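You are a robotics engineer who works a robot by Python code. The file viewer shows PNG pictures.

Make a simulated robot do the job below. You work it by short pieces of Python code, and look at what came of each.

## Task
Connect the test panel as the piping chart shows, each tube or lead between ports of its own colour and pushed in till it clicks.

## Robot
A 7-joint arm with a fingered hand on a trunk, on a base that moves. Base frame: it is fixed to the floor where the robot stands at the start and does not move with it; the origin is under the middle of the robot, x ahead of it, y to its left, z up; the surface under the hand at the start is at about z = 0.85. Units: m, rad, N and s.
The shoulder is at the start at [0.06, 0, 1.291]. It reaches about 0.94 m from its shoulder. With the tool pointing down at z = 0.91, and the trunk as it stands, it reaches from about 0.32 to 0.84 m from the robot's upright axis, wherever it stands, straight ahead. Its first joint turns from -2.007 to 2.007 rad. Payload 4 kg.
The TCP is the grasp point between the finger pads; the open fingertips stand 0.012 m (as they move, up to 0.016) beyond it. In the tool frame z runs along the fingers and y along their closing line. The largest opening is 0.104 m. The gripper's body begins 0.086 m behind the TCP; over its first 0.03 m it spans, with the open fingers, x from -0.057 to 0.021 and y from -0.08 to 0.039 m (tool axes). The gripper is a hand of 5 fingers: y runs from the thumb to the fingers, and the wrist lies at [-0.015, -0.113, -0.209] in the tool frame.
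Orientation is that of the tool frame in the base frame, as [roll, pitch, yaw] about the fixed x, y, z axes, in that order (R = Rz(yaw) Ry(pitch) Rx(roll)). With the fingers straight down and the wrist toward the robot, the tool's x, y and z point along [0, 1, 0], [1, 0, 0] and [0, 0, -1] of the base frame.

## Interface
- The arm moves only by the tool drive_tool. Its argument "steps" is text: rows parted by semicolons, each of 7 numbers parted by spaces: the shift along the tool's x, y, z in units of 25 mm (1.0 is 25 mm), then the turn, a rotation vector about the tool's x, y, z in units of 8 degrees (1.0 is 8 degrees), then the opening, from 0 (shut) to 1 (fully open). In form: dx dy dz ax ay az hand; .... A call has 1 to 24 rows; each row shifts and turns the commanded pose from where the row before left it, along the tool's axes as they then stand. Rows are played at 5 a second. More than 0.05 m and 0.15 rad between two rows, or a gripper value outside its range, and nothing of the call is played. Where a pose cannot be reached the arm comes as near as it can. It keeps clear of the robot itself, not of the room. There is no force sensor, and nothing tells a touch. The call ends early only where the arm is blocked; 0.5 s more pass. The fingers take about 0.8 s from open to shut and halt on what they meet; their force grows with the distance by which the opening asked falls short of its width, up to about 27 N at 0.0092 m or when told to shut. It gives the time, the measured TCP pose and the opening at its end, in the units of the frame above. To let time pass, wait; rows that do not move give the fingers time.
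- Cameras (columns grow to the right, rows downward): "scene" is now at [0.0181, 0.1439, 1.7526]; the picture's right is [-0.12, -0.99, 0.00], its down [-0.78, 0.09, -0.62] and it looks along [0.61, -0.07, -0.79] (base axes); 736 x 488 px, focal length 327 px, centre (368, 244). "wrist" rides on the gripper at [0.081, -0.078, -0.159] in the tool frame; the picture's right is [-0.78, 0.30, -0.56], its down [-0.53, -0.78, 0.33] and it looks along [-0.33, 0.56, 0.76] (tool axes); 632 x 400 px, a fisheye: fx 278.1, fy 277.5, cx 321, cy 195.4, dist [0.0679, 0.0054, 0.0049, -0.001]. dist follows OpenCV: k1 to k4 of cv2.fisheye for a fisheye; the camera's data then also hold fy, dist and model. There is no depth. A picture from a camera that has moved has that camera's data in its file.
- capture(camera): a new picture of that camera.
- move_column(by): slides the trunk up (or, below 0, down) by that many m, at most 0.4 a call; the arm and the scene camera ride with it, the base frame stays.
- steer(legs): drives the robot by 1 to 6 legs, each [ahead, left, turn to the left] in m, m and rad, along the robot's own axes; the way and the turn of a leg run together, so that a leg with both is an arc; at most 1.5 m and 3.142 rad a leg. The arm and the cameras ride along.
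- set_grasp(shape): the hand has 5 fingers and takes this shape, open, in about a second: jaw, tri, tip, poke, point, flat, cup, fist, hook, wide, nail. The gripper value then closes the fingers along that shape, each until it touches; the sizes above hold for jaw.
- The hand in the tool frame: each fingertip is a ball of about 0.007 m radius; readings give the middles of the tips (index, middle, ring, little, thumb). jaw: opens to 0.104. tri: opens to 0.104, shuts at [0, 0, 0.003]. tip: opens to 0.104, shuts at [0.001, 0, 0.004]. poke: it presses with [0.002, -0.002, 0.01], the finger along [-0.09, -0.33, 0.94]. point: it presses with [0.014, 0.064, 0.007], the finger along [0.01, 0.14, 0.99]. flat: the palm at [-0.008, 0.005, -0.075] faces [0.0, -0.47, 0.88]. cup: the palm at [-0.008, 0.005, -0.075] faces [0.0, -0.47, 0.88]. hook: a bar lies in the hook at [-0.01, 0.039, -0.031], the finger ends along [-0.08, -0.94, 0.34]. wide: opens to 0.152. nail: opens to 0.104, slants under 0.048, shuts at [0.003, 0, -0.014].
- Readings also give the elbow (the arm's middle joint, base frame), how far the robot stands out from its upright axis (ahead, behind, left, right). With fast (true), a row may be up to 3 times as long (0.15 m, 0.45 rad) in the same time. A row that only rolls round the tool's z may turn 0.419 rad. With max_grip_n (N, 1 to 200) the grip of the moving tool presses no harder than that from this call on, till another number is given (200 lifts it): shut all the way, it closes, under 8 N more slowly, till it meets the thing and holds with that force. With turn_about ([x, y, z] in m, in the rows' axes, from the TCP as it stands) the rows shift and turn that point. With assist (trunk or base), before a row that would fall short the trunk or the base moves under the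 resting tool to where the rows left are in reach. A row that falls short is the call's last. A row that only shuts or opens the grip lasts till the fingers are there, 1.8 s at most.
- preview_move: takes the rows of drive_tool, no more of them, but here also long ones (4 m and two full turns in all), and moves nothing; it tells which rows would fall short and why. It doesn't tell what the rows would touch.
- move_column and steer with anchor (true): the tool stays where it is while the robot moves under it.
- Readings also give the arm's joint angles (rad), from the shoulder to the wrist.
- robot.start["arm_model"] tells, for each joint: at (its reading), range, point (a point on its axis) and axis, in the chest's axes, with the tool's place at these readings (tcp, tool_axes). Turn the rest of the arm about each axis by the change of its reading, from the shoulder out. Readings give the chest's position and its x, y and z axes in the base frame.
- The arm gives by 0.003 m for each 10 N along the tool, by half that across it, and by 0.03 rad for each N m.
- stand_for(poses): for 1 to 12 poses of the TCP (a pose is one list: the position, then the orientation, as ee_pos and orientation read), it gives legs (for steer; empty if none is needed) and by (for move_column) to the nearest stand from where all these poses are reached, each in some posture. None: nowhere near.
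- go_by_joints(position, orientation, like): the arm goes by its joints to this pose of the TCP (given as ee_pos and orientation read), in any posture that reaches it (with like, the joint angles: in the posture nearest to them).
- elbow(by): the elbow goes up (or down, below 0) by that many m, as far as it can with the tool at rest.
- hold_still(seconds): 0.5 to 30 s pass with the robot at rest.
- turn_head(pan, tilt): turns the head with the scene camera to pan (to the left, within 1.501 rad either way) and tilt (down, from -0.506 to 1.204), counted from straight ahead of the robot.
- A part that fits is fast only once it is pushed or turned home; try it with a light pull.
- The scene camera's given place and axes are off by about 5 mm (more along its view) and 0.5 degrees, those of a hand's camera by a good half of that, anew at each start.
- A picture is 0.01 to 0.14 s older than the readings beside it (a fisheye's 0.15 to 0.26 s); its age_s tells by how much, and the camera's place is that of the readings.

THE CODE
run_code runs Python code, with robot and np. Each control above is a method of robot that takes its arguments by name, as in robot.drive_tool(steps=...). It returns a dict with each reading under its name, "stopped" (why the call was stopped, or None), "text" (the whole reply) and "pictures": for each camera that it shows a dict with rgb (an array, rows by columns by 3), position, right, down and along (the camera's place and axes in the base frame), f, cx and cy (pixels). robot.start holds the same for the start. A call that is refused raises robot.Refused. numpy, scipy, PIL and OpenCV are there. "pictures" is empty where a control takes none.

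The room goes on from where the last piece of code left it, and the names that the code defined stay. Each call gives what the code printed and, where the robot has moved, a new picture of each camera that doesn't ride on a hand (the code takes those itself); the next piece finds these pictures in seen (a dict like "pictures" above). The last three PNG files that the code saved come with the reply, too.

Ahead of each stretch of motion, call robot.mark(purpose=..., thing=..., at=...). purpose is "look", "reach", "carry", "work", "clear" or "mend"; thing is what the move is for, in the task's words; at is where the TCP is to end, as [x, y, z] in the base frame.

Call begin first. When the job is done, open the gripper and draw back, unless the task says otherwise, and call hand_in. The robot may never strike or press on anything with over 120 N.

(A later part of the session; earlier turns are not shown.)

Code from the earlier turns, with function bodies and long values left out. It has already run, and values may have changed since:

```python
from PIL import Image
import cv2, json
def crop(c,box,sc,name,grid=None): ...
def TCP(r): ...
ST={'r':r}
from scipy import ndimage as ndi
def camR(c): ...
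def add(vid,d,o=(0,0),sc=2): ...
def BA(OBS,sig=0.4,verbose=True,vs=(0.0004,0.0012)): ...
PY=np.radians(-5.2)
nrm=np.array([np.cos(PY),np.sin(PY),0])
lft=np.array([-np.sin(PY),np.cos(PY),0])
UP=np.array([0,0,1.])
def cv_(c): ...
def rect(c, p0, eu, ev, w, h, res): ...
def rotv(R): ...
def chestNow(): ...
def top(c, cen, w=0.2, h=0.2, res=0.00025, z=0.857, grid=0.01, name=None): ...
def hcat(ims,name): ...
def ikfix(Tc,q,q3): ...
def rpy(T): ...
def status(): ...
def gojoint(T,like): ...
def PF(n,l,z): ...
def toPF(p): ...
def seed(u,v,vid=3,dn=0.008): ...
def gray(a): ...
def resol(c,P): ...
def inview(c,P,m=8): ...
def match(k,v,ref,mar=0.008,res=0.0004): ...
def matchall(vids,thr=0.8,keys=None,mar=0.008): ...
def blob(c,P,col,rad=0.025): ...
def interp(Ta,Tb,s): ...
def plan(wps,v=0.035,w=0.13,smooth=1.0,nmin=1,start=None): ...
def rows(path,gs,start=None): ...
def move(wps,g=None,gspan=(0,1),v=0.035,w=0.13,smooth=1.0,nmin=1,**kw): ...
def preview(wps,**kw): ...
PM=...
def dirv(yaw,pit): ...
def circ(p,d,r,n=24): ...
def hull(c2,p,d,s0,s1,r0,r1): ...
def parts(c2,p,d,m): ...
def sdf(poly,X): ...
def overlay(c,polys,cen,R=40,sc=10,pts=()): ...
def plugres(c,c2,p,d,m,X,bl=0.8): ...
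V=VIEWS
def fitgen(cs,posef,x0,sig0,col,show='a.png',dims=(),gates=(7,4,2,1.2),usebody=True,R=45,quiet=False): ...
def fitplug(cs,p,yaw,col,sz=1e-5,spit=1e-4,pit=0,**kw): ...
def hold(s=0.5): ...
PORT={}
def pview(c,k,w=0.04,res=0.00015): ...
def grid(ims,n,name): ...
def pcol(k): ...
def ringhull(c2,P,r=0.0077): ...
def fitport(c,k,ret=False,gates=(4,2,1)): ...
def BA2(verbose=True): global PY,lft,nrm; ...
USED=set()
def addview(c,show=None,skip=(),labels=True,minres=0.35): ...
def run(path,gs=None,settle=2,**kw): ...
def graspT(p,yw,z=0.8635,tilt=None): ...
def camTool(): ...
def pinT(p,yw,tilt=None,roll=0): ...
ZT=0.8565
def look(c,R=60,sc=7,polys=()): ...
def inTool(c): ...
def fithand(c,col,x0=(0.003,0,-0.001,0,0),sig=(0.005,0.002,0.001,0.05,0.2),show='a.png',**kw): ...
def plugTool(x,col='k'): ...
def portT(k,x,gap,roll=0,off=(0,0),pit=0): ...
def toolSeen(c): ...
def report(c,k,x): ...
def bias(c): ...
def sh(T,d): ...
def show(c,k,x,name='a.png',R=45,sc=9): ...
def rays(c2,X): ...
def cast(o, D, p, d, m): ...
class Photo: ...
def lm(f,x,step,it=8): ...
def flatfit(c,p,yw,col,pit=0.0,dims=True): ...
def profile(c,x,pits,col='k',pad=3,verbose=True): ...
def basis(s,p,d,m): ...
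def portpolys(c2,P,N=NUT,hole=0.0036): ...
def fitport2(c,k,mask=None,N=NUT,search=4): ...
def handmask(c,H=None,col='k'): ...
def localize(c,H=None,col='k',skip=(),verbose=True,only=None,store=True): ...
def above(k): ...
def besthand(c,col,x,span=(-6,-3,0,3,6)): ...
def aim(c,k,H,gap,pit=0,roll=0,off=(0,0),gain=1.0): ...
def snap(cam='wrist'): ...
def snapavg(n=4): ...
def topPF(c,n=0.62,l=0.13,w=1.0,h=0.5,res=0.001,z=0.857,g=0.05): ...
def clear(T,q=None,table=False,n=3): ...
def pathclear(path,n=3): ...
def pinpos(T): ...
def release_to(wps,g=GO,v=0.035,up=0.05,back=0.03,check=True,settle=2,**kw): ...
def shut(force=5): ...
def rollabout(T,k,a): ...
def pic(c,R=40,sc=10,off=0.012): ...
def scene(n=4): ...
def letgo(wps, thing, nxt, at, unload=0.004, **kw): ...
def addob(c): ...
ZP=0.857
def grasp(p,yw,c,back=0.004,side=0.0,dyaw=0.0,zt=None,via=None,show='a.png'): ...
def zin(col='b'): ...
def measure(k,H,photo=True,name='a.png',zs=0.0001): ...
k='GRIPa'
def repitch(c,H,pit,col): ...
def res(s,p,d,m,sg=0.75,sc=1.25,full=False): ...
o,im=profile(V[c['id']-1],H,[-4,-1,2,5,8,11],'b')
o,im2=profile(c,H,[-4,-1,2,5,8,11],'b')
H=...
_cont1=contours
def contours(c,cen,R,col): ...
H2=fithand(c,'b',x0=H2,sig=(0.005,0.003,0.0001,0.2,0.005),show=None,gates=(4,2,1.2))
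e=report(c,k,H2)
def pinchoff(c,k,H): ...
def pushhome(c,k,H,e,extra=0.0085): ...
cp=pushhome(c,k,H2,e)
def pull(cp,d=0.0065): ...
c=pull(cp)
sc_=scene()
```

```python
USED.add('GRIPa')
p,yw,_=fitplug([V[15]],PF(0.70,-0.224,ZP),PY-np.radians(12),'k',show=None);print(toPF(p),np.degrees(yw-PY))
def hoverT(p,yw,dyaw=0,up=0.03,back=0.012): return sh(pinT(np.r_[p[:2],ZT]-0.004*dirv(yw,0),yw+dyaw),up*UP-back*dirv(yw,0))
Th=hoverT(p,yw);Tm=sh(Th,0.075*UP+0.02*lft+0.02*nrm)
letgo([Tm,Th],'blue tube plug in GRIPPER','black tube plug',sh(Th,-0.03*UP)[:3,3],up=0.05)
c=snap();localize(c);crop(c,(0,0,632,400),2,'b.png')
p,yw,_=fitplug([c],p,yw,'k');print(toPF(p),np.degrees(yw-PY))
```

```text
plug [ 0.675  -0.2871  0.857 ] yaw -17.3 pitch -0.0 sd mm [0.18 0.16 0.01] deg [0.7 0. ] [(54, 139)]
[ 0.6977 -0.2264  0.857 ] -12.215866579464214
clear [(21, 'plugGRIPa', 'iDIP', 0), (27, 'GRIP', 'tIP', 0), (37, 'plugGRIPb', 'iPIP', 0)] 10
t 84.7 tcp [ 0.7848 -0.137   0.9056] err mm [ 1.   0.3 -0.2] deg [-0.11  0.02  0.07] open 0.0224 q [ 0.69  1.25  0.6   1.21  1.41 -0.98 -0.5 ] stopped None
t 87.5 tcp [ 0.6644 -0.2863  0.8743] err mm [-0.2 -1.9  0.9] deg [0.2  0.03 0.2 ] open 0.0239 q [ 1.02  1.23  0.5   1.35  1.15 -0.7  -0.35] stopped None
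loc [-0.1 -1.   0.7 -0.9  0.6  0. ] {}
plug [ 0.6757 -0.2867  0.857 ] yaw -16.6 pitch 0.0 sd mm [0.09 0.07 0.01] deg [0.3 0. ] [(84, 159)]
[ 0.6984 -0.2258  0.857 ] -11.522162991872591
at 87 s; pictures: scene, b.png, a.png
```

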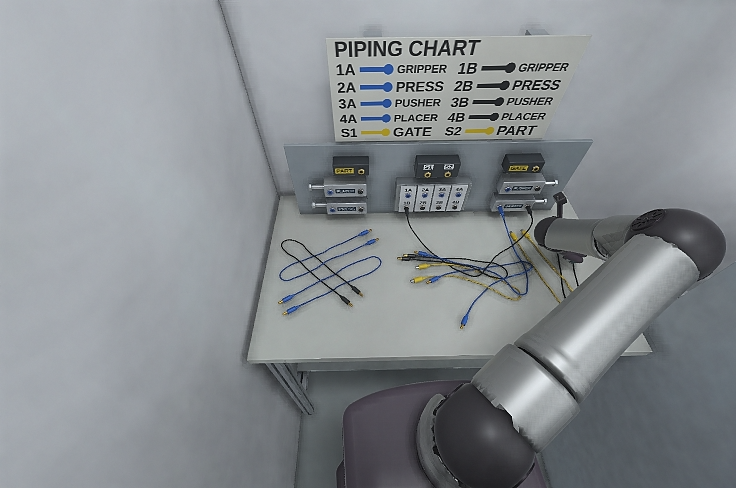

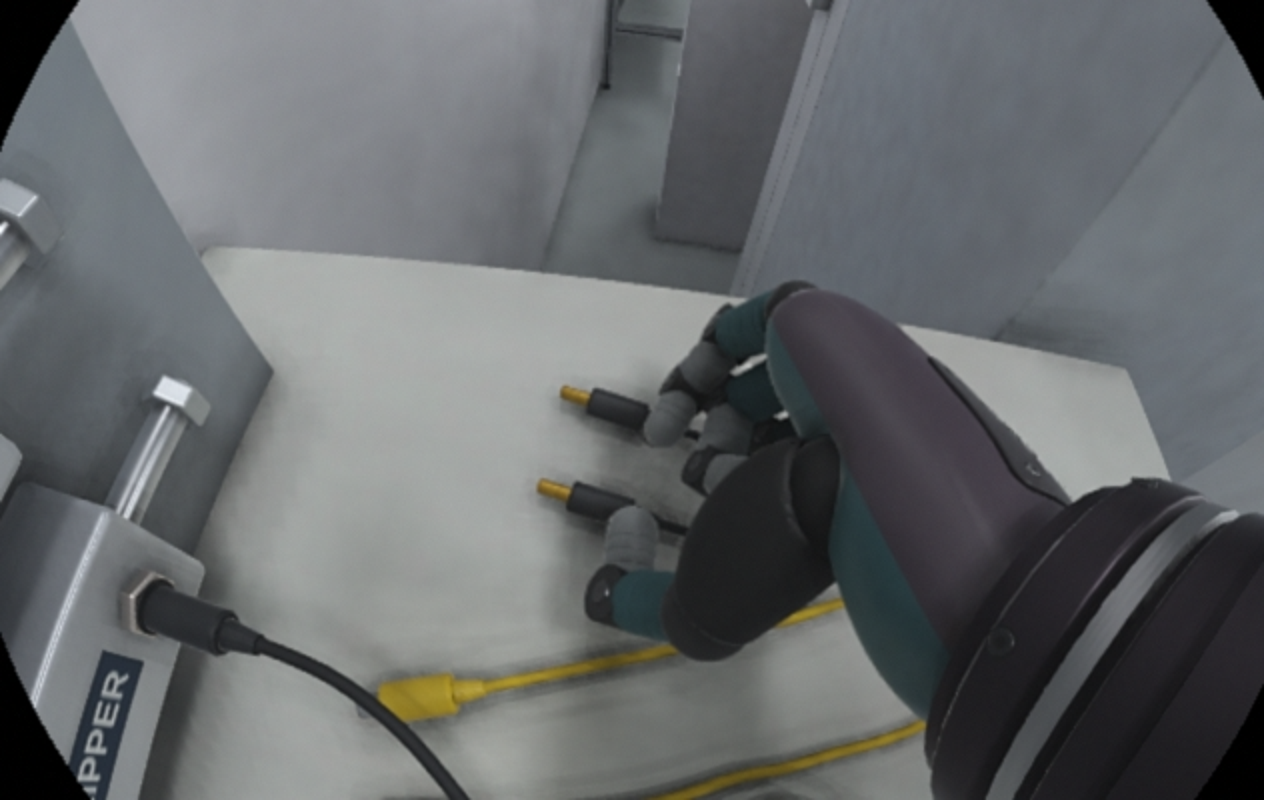

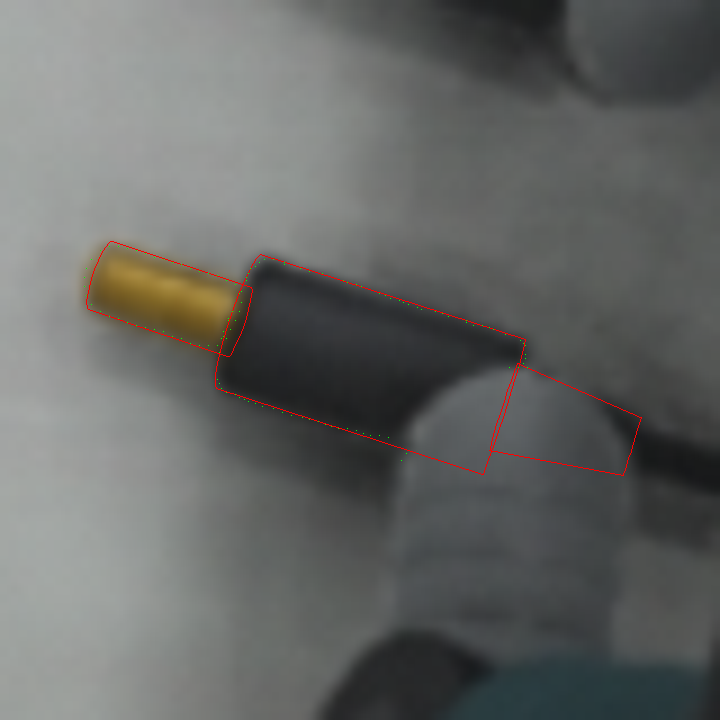

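```python
Tg,c1=grasp(p,yw,c,dyaw=np.radians(-3),side=0.002,show='b.png')
shut()
H=np.array([0.0038,0.0017,zin(),np.radians(5),np.radians(3)]);print(H)
k='3B';ROLL=np.radians(-14);Tq=portT(k,H,0.016,roll=ROLL);print(clear(portT(k,H,-0.02,roll=ROLL)))
def atpin(T,n=None,l=None,z=None):
    q=toPF(pinpos(T));t=q.copy()
    for i,v in enumerate((n,l,z)):
        if v is not None:t[i]=v
    return sh(T,PF(*(t-q)))
wp=[sh(Tg,0.03*UP),atpin(interp(Tg,Tq,0.3),0.70,-0.17,0.95),atpin(interp(Tg,Tq,0.7),0.715,0.03,0.95),atpin(Tq,0.745,0.11,0.925),Tq]
path=plan([wp[0]],v=0.012)[:-1];path+=plan(wp[1:],v=0.028,smooth=1.0,start=path[-1]);print(pathclear(path),len(path))
robot.mark(purpose='carry',thing='black tube plug to 3B',at=Tq[:3,3].tolist())
run(path)
c,H,e=measure(k,H)
```

```text
clear [(78, 'plugGRIPb', 'tMCP', 2), (81, 'GATE', 'cam', 3), (83, 'PUSH', 'cam', 3)]
t 88.8 tcp [ 0.6773 -0.2862  0.8439] err mm [ 0.2 -0.1  0.5] deg [0.3  0.17 0.36] open 0.0239 q [ 0.97  1.32  0.49  1.24  1.17 -0.73 -0.35] stopped None
pinch z 0.8571 [0.002, 0.0188, -0.0133] [0.0025, -0.0198, -0.0154]
t 89.6 tcp [ 0.6773 -0.2863  0.8438] err mm [ 0.2 -0.2  0.4] deg [0.28 0.24 0.27] open 0.01 q [ 0.97  1.32  0.49  1.24  1.18 -0.73 -0.35] stopped None
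[0.0029, 0.0096, -0.0125] [0.003, -0.0141, -0.0145]
[ 0.0038  0.0017 -0.0014  0.0873  0.0524]
[(4, 'valve', 'tIP'), (13, 'vbase', 'tIP'), (19, 'S', 'cam')]
[(33, 'S', 'cam', 18), (39, 'plug1B', 'tMCP', 18), (40, 'valve', 'tIP', 18)] 19
t 94.4 tcp [0.7771 0.0531 0.9071] err mm [-0.5  0.2 -0. ] deg [0.12 0.15 0.13] open 0.0073 q [ 0.36  1.24  0.61  1.42  1.28 -1.36 -0.17] stopped None
in hand mm [ 4.2  0.8 -1.3] yaw,pitch [7.1 6.3] sd [0.1 0.1 0.1] [0.6 1.3] tip [27.8  3.8  1.3] [(105, 148)] tips [[2.3, -10.4, -0.3], [0.2, 12.4, 1.7]]
photo {0: 44.0, 3: 8.0, 6: 0.0, 9: 35.0, 12: 84.0} -> mm [ 4.4  0.8 -1.4] yaw,pitch [6.9 5. ]
loc [-0.   1.5  0.1 -1.9  1.8 -0.7] {'3A': [0.1, 0.1], '3B': [-0.0, 0.0]}
tip rel. port (n,l,z) mm [-16.9   0.2   0.4] dir yaw,pitch [2.4 1.4] seen-cmd [-1.5  0.2 -0.4] [0.21 0.13 0.1 ]
at 94 s; pictures: scene, b.png, a.png
```

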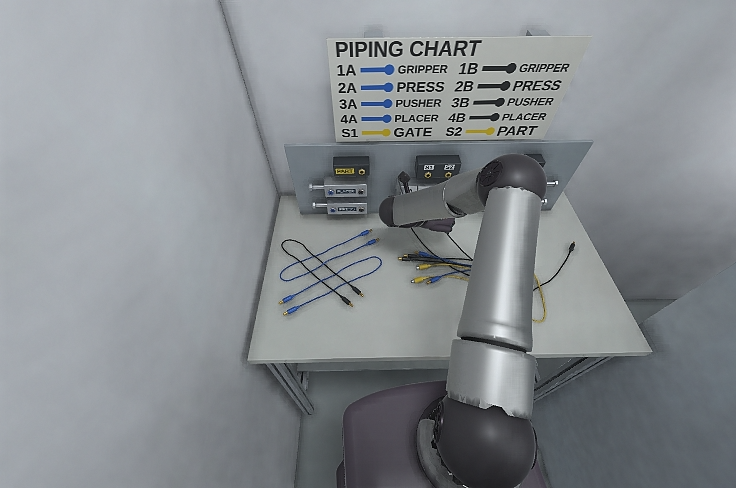

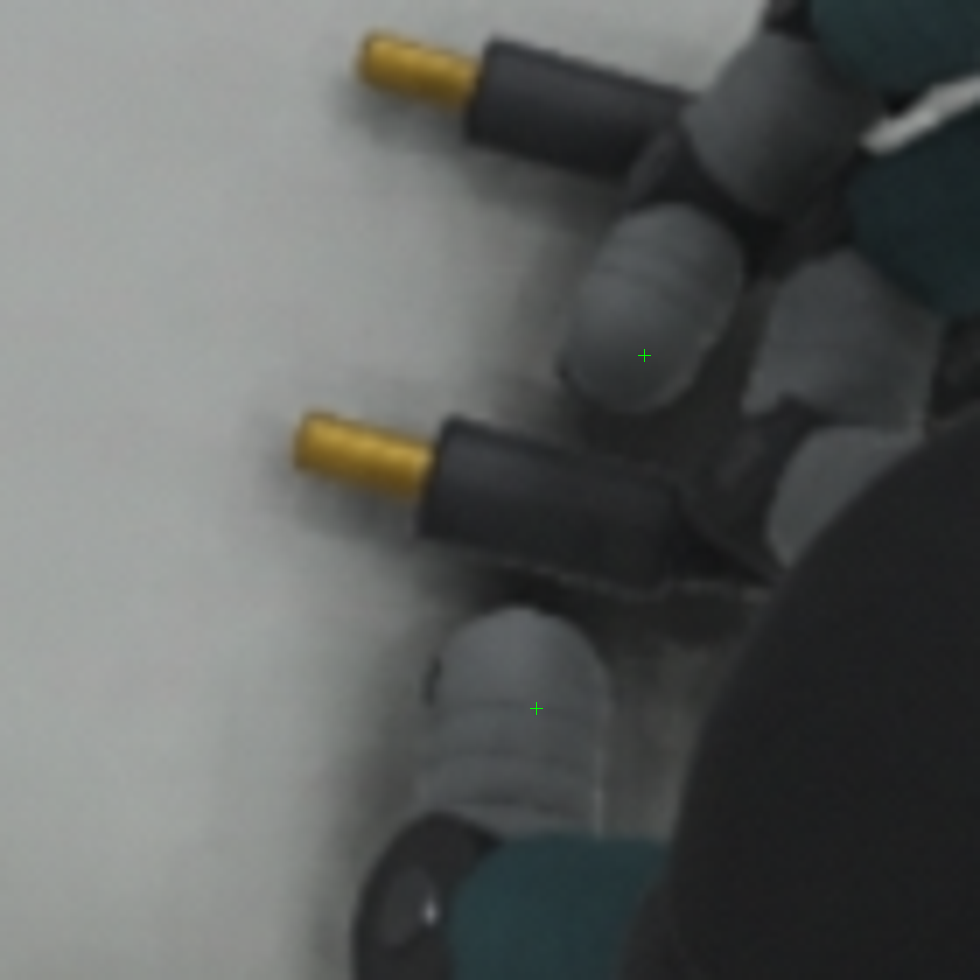

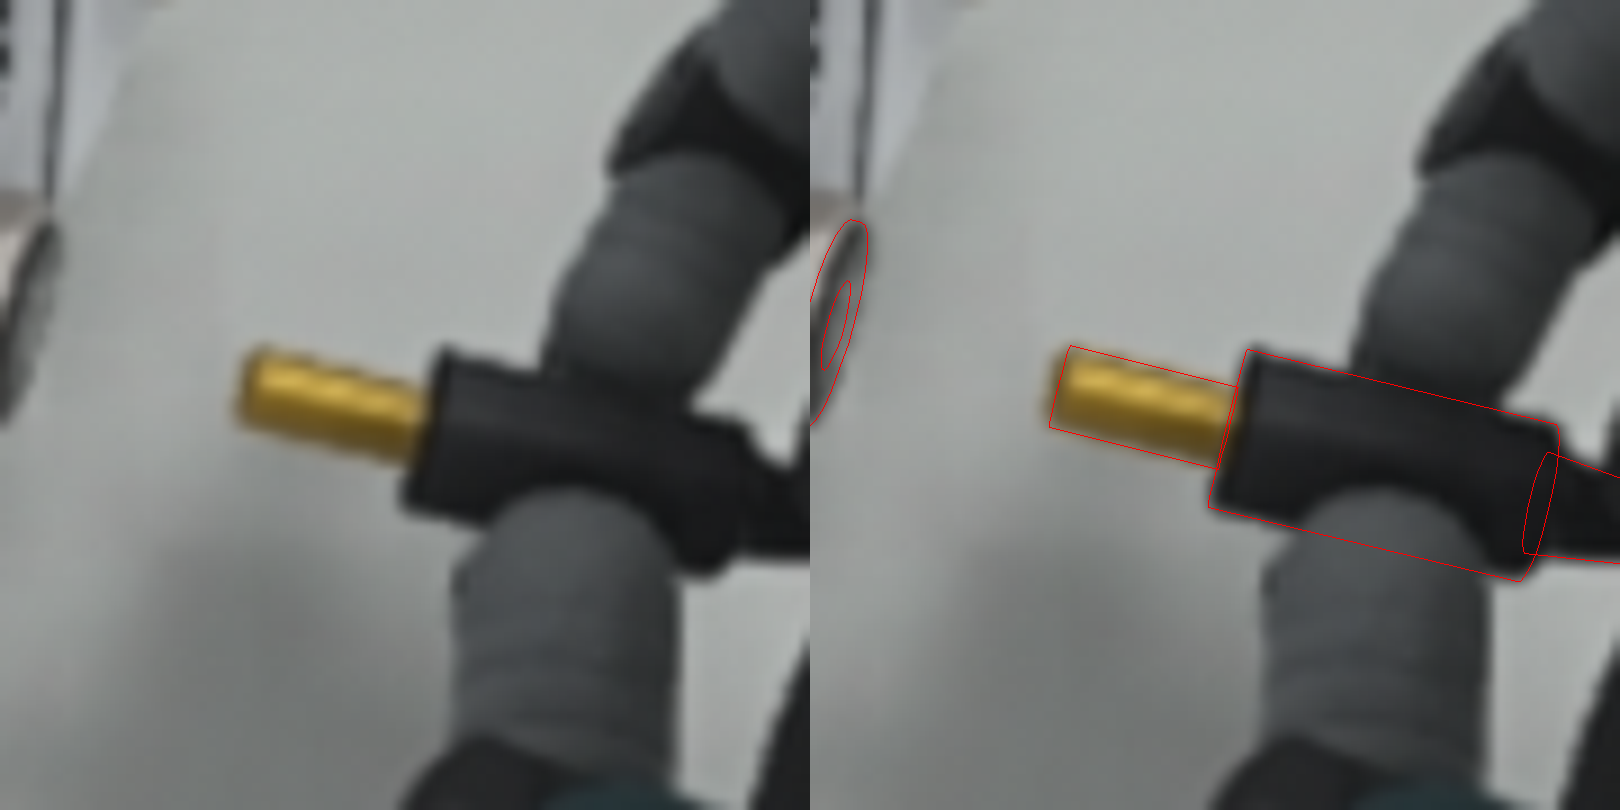

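```python
def measure(k,H,photo=True,name='a.png',zs=0.0001):
    c=snapavg();col=pcol(k)
    x=fithand(c,col,x0=H,sig=(0.005,0.003,zs,0.2,0.15 if photo else 0.005),show=None,gates=(6,3,2,1.2));x[2]=H[2]
    if photo:x=besthand(c,col,x)
    localize(c,x,col,only=[k]+above(k));e=report(c,k,x);show(c,k,x,name);return c,x,e
def insert(c,k,H,roll=0,thing='',pit=0):
    T1=aim(c,k,H,0.0012,roll=roll,pit=pit);print('clear',clear(portT(k,H,-0.016,roll=roll,pit=pit)))
    robot.mark(purpose='work',thing=thing,at=sh(T1,0.0135*nrm)[:3,3].tolist())
    move([T1],v=0.006,w=0.04,max_grip_n=5)
    c,H,e=measure(k,H,False,'m1.png');ims=[Image.open('m1.png').resize((1080,540))]
    if np.hypot(e[1],e[2])>0.002 or e[0]>0.0005:
        ims[0].save('a.png');print('NOT LINED UP');return c,H,e,False
    lat=-(e[1]*lft+e[2]*UP)*0.8
    run(plan([sh(ST['cmd'],lat+0.0005*nrm),sh(ST['cmd'],(0.004-e[0])*nrm+lat)],v=0.002,smooth=0.1))
    c,H,e=measure(k,H,False,'m2.png');ims.append(Image.open('m2.png').resize((1080,540)));grid(ims,1,'b.png')
    if e[0]<0.0012 or np.hypot(e[1],e[2])>0.002:
        print('NOT IN');return c,H,e,False
    cp=pushhome(c,k,H,e);ST['cp']=cp;c=pull(cp);return c,H,e,True
import os
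c,H,e,ok=insert(c,k,H,ROLL,'black tube plug into 3B')
for f in('m1.png','m2.png'):
    if os.path.exists(f):os.remove(f)
```

```text
clear [(7, 'valve', 'tIP'), (16, 'vbase', 'tIP'), (20, 'S', 'cam')]
t 95.7 tcp [0.7909 0.0525 0.9075] err mm [-0.4  0.1  0.1] deg [ 0.2  -0.24  0.24] open 0.007 q [ 0.33  1.27  0.62  1.32  1.33 -1.39 -0.24] stopped None
in hand mm [ 4.3  0.8 -1.3] yaw,pitch [4.8 5. ] sd [0.1 0.1 0.1] [0.3 0.3] tip [28.   2.8  0.8] [(105, 160)] tips [[2.3, -10.4, -0.3], [0.2, 12.4, 1.7]]
loc [ 1.  -0.5  1.  -1.3  0.   0.7] {'3A': [0.2, -0.1], '3B': [-0.2, 0.1]}
tip rel. port (n,l,z) mm [-2.1  0.1  1.8] dir yaw,pitch [-1.8  0.7] seen-cmd [-0.7  1.1  1. ] [ 0.13 -0.21  0.2 ]
t 100.6 tcp [0.7975 0.0531 0.9076] err mm [0.1 1.4 1.7] deg [ 0.2  -0.24  0.36] open 0.007 q [ 0.32  1.28  0.62  1.29  1.33 -1.39 -0.26] stopped None
in hand mm [ 1.2  0.6 -1.4] yaw,pitch [-5.5  5.1] sd [0.1 0.1 0.1] [0.3 0.3] tip [24.9 -1.7  0.8] [(95, 94)] tips [[2.3, -9.1, 1.3], [0.2, 12.4, 1.7]]
loc [ 0.5  0.1 -0.  -1.8 -0.6 -1.3] {'3A': [0.0, 0.1]}
tip rel. port (n,l,z) mm [ 0.9 -2.9  1.3] dir yaw,pitch [-11.7   3.3] seen-cmd [-0.2  2.   0.7] [ 0.2  -0.25  0.26]
NOT IN
at 101 s; pictures: scene, b.png
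```

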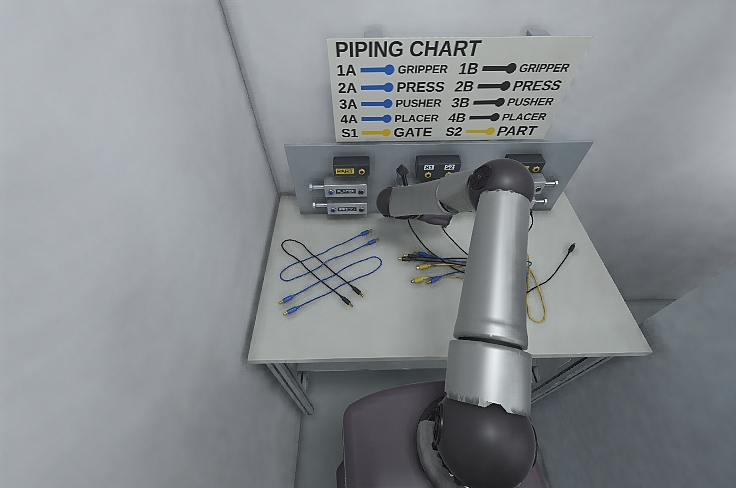

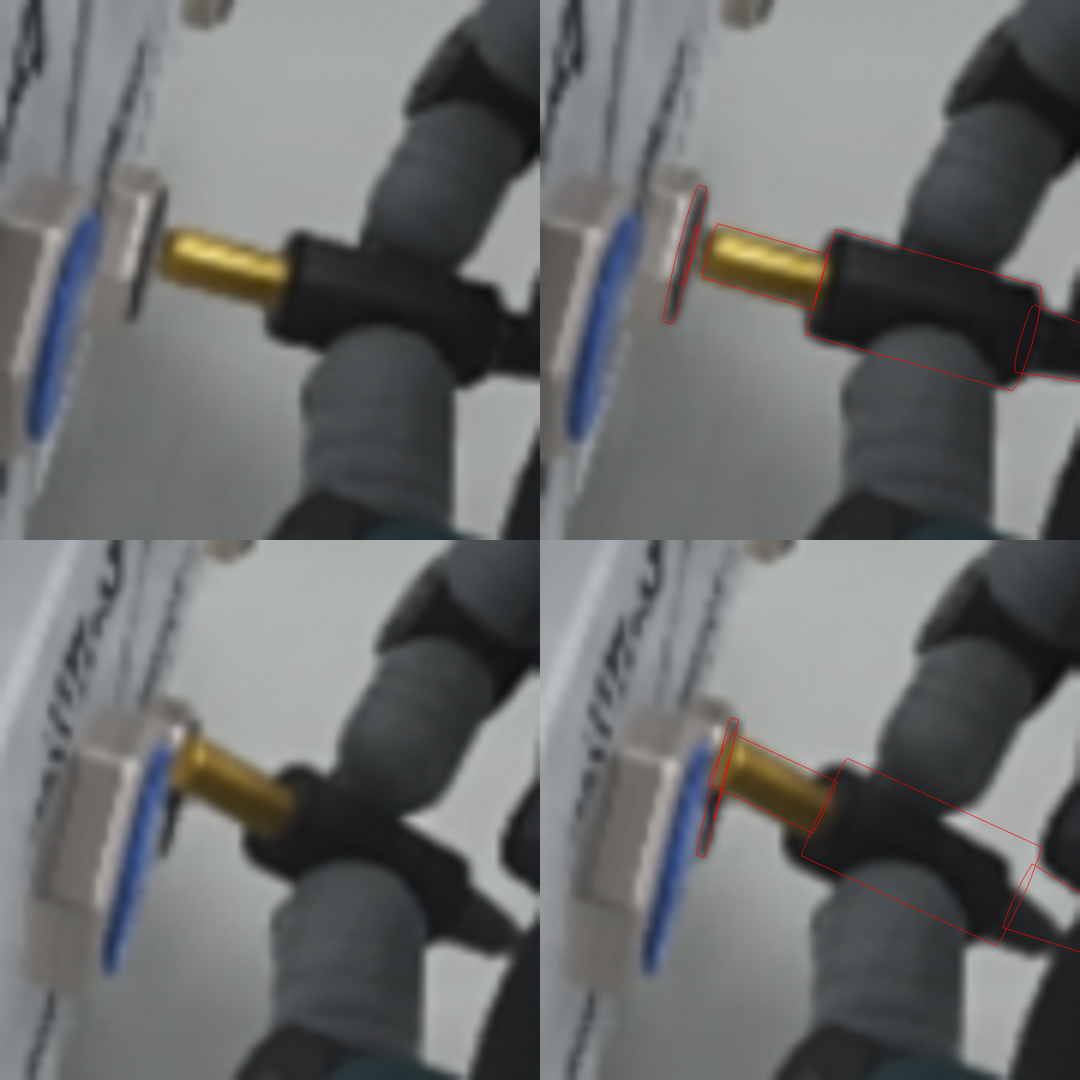

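```python
Tt=pinT(PF(0.755,0.115,ZT),PY)
robot.mark(purpose='mend',thing='black tube plug',at=Tt[:3,3].tolist())
Ta=sh(ST['cmd'],-0.02*nrm)
path=plan([Ta,sh(Tt,0.02*UP)],v=0.014,w=0.07)[:-1];path+=plan([Tt],v=0.008,start=path[-1]);print(pathclear(path))
run(path)
c=snap();look(c,70,7).save('a.png');print(pinpos(TCP(ST['r'])))
x=fithand(c,'k',x0=(0.002,0.001,-0.0014,0.08,0.05),sig=(0.005,0.003,0.0001,0.2,0.2),show='b.png')
```

```text
[(21, 'S', 'cam', 0), (25, 'valve', 'tIP', 0), (32, 'plug1B', 'tMCP', 0)]
t 103.8 tcp [0.767  0.0458 0.8448] err mm [-0.4 -1.1  1.4] deg [-0.21  0.23 -0.1 ] open 0.0053 q [ 0.5   1.3   0.63  1.51  1.15 -1.09 -0.06] stopped None
[0.7619 0.0468 0.8579]
in hand mm [ 3.5  1.7 -1.4] yaw,pitch [2.4 1.9] sd [0.1 0.1 0.1] [0.9 1.9] tip [27.4  2.7 -0.6] [(98, 173)] tips [[1.5, -8.0, 0.5], [0.2, 12.4, 1.7]]
at 104 s; pictures: scene, a.png, b.png
```

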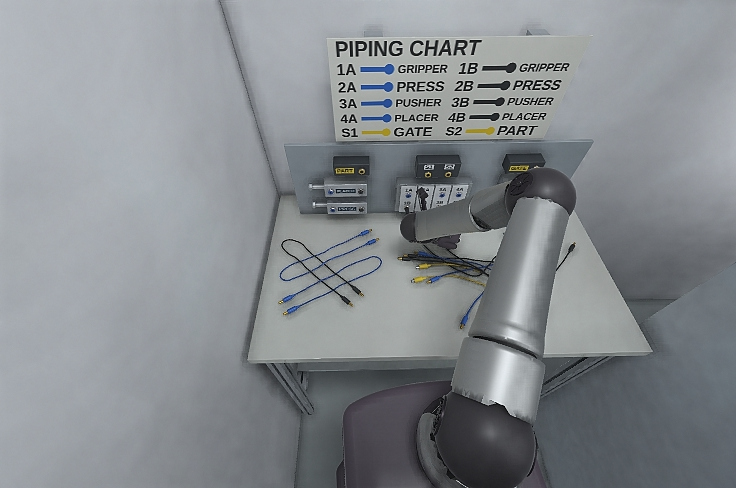

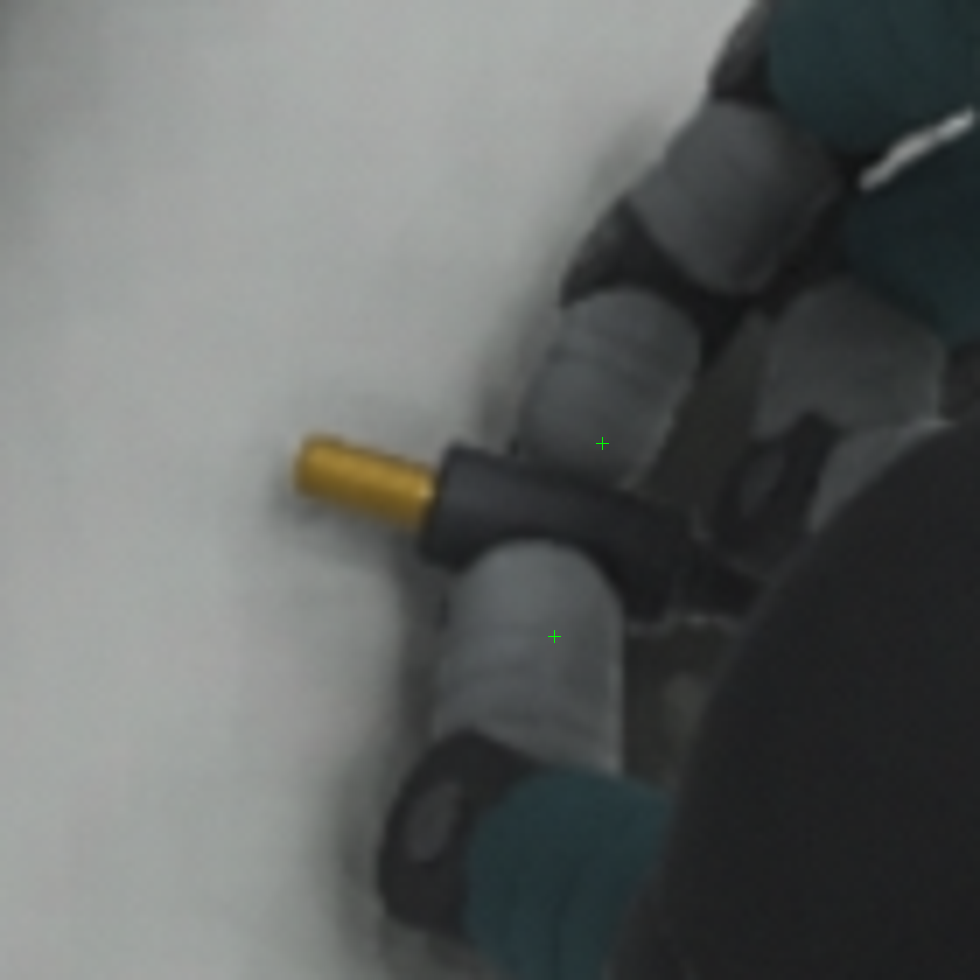

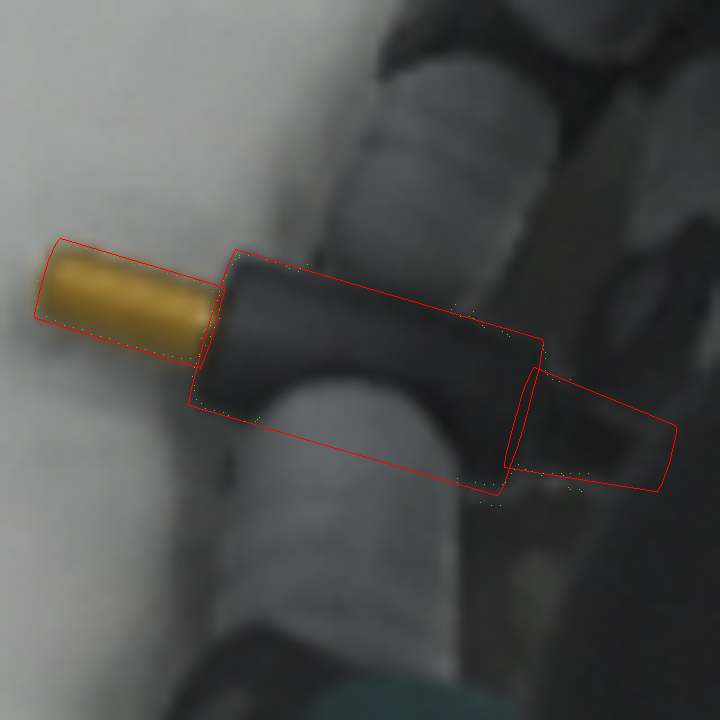

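```python
H=x.copy();H[2]=zin();H[4]=np.radians(4)
Tq=portT(k,H,0.008,roll=ROLL)
robot.mark(purpose='carry',thing='black tube plug to 3B',at=Tq[:3,3].tolist())
path=plan([sh(Tt,0.025*UP),sh(Tq,-0.012*nrm-0.003*UP),Tq],v=0.014,w=0.07,smooth=0.7);print(pathclear(path))
run(path,max_grip_n=10)
c,H,e=measure(k,H)
```

```text
[(28, 'S', 'cam', 7), (33, 'valve', 'tIP', 7), (37, 'plug1B', 'tMCP', 7)]
t 105.9 tcp [0.7862 0.0538 0.9097] err mm [0.4 1.4 1.7] deg [-0.13  0.35 -0.08] open 0.0044 q [ 0.35  1.24  0.61  1.4   1.29 -1.34 -0.24] stopped None
in hand mm [ 3.1  1.6 -2.3] yaw,pitch [2.7 6.6] sd [0.1 0.1 0.1] [0.6 1.2] tip [26.8  2.7  0.4] [(99, 154)] tips [[1.8, -8.5, 0.3], [0.2, 12.4, 1.7]]
photo {1: 44.0, 4: 0.0, 7: 11.0, 10: 62.0, 13: 103.0} -> mm [ 3.2  1.7 -2.3] yaw,pitch [2.5 4.8]
loc [ 1.6  0.4 -0.5 -2.5  3.8 -0.6] {'3A': [0.4, 0.0], '3B': [-0.1, 0.1]}
tip rel. port (n,l,z) mm [-9.9  1.2  1.1] dir yaw,pitch [0.1 0.4] seen-cmd [-1.7  1.2  0.9] [-0.12  0.36 -0.2 ]
at 106 s; pictures: scene, a.png
```

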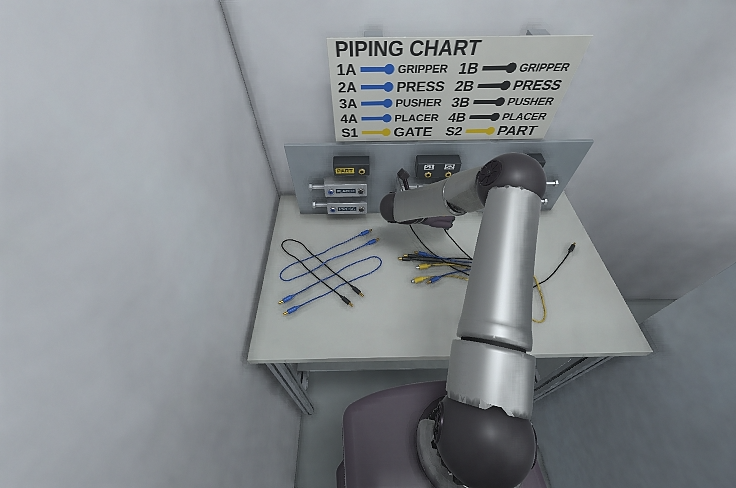

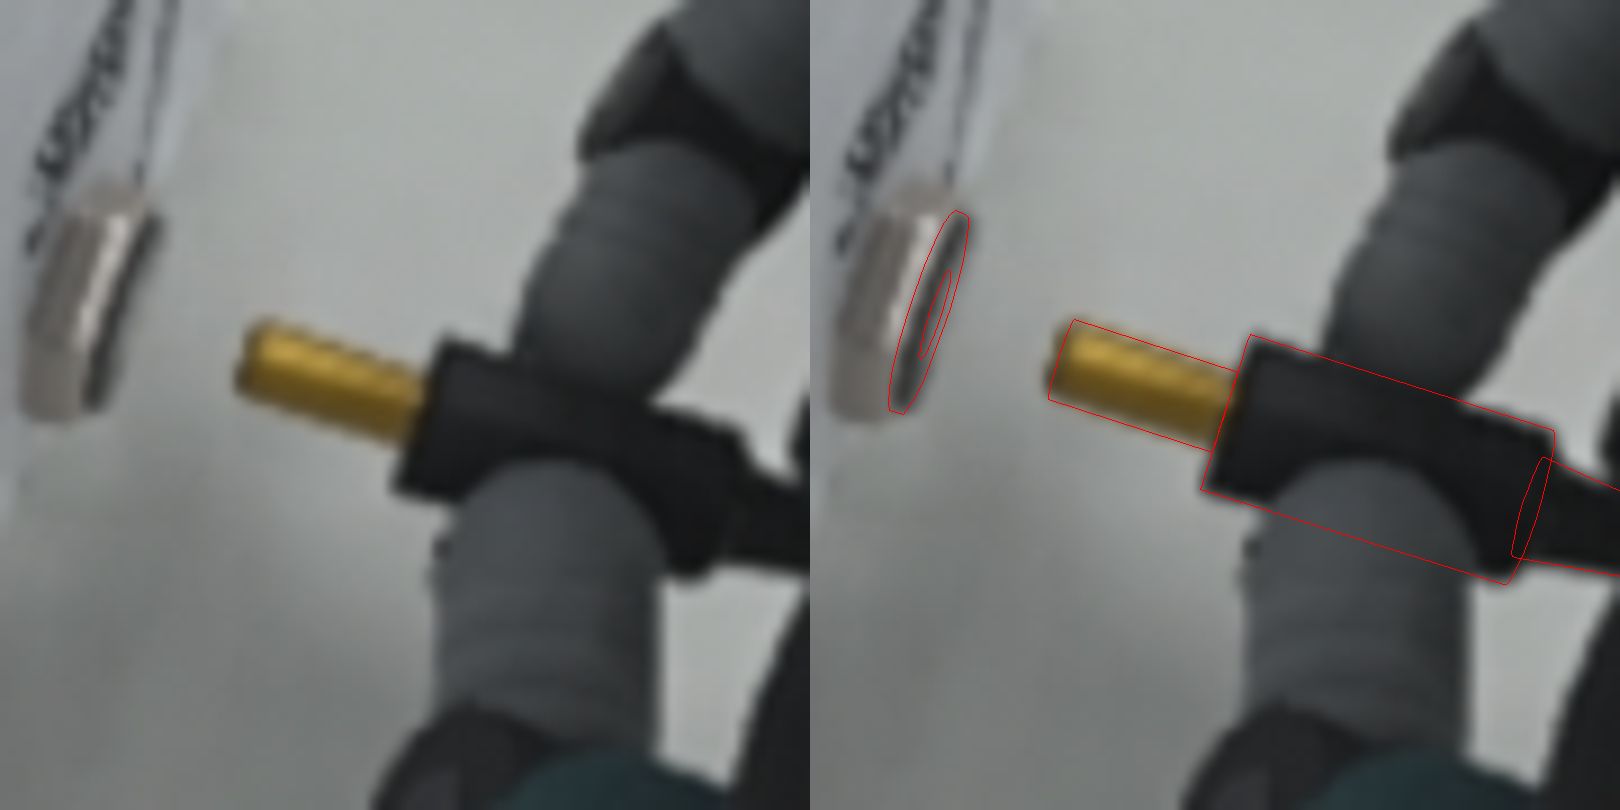

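```python
H[2]=-0.002
def lineup(c,k,H,roll=0,thing='',pit=0,gap=0.002,tol=0.0009,n=2):
    T1=aim(c,k,H,gap,roll=roll,pit=pit);print('clear',clear(portT(k,H,-0.016,roll=roll,pit=pit)))
    robot.mark(purpose='work',thing=thing,at=sh(T1,0.014*nrm)[:3,3].tolist())
    move([T1],v=0.006,w=0.04)
    c,H,e=measure(k,H)
    return c,H,e
c,H,e=lineup(c,k,H,ROLL,'black tube plug into 3B')
```

```text
clear [(9, 'valve', 'tIP'), (17, 'vbase', 'tIP'), (19, 'S', 'cam')]
t 106.8 tcp [0.7919 0.0528 0.9067] err mm [ 0.1  2.1 -0.2] deg [ 0.01 -0.14  0.39] open 0.0044 q [ 0.35  1.25  0.61  1.36  1.3  -1.34 -0.26] stopped None
in hand mm [ 2.8  1.8 -2. ] yaw,pitch [0.6 2. ] sd [0.1 0.1 0.1] [0.8 1.8] tip [26.7  2.  -1.2] [(99, 156)] tips [[1.8, -8.5, 0.3], [0.2, 12.4, 1.7]]
photo {-4: 129.0, -1: 73.0, 2: 29.0, 5: 0.0, 8: 33.0} -> mm [ 3.1  1.8 -2. ] yaw,pitch [2.7 4.9]
loc [ 1.1  0.5 -0.2 -2.9 -1.4  0.2] {'3A': [0.1, 0.0], '3B': [-0.1, 0.0]}
tip rel. port (n,l,z) mm [-3.   1.1 -1. ] dir yaw,pitch [0.5 0.1] seen-cmd [-1.   1.8 -0.3] [-0.1  -0.03  0.26]
at 107 s; pictures: scene, a.png
```

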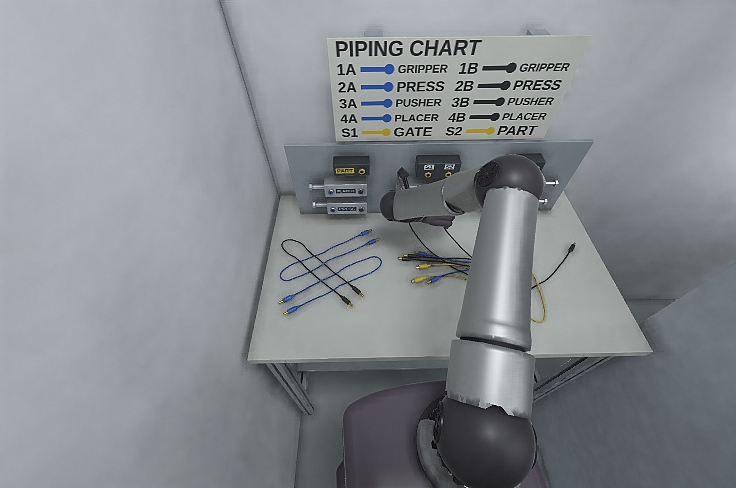

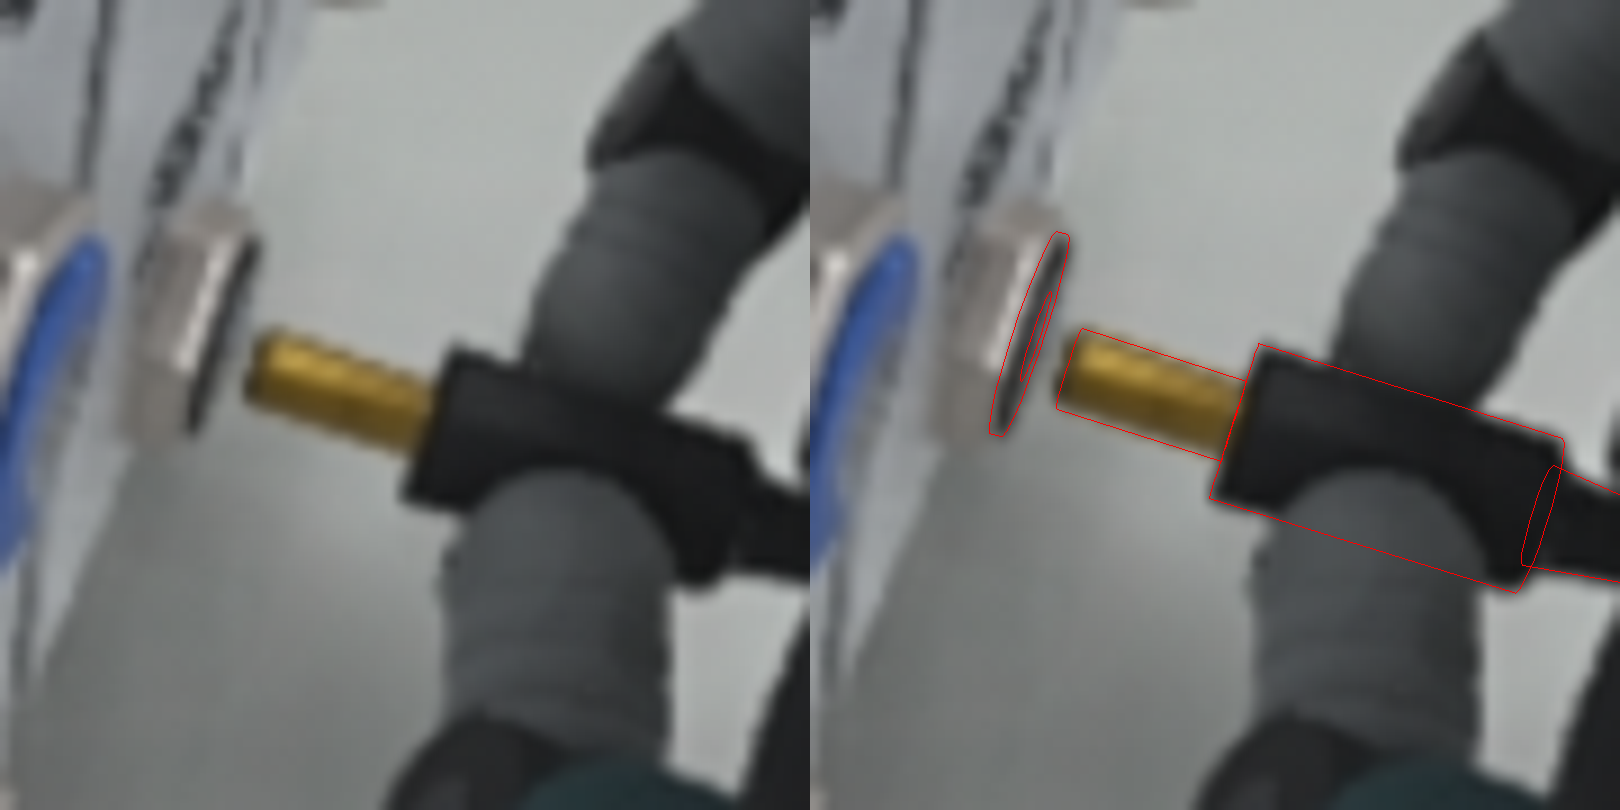

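```python
def track(k,H,name='a.png',syaw=0.012,spit=0.03):
    c=snapavg(3);col=pcol(k);prev=ST.get('prevfit')
    x=fithand(c,col,x0=H,sig=(0.005,0.003,0.0001,0.2,0.003),show=None,gates=(6,3,2,1.2));x[2]=H[2]
    localize(c,x,col,only=[k]+above(k));e=report(c,k,x);show(c,k,x,name);return c,x,e
def enter(c,k,H,e,tol=0.0009):
    for i in range(2):
        if np.hypot(e[1],e[2])<=tol:break
        move([sh(ST['cmd'],-(e[1]*lft+e[2]*UP)+max(0,-e[0]-0.0012)*nrm)],v=0.003)
        c,H,e=track(k,H)
    if np.hypot(e[1],e[2])>0.0013:print('NOT LINED UP');return c,H,e,False
    lat=-(e[1]*lft+e[2]*UP)*0.6
    run(plan([sh(ST['cmd'],(0.0035-e[0])*nrm+lat)],v=0.002))
    c,H,e=track(k,H,'b.png')
    if e[0]<0.0013 or np.hypot(e[1],e[2])>0.002:print('NOT IN');return c,H,e,False
    return c,H,e,True
c,H2,e,ok=enter(c,k,H,e)
```

```text
t 107.8 tcp [0.7938 0.0497 0.9087] err mm [0.2 0.2 0.8] deg [-0.04 -0.09  0.2 ] open 0.0044 q [ 0.35  1.25  0.61  1.36  1.3  -1.33 -0.27] stopped None
in hand mm [ 3.   1.8 -2. ] yaw,pitch [2.  4.9] sd [0.1 0.1 0.1] [0.3 0.2] tip [26.8  2.6  0.1] [(94, 158)] tips [[1.8, -8.5, 0.3], [-0.8, 13.0, 1.2]]
loc [ 0.8  0.7  0.1 -4.3 -0.1  0.3] {'3A': [0.2, -0.0], '3B': [-0.2, 0.2]}
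tip rel. port (n,l,z) mm [-0.1 -0.4  0.3] dir yaw,pitch [-0.2  0.3] seen-cmd [ 0.2  1.8 -0.1] [ 0.02 -0.1   0.19]
t 109.4 tcp [0.7962 0.0508 0.9091] err mm [-1.   1.4  1.3] deg [-0.19  0.03  0.3 ] open 0.0044 q [ 0.34  1.25  0.61  1.34  1.3  -1.33 -0.28] stopped None
in hand mm [ 2.6  1.8 -2. ] yaw,pitch [2.6 4.9] sd [0.1 0.1 0.1] [0.3 0.2] tip [26.4  2.9  0.1] [(68, 153)] tips [[1.8, -8.5, 0.3], [0.4, 12.9, 2.1]]
loc [ 0.   0.8  0.2 -1.5 -0.1  0.5] {'3A': [0.1, 0.2], '3B': [-0.1, -0.1]}
tip rel. port (n,l,z) mm [2.3 0.5 0.5] dir yaw,pitch [0.5 0.1] seen-cmd [-0.6  2.1  0.3] [-0.12 -0.03  0.34]
at 109 s; pictures: scene, a.png, b.png
```

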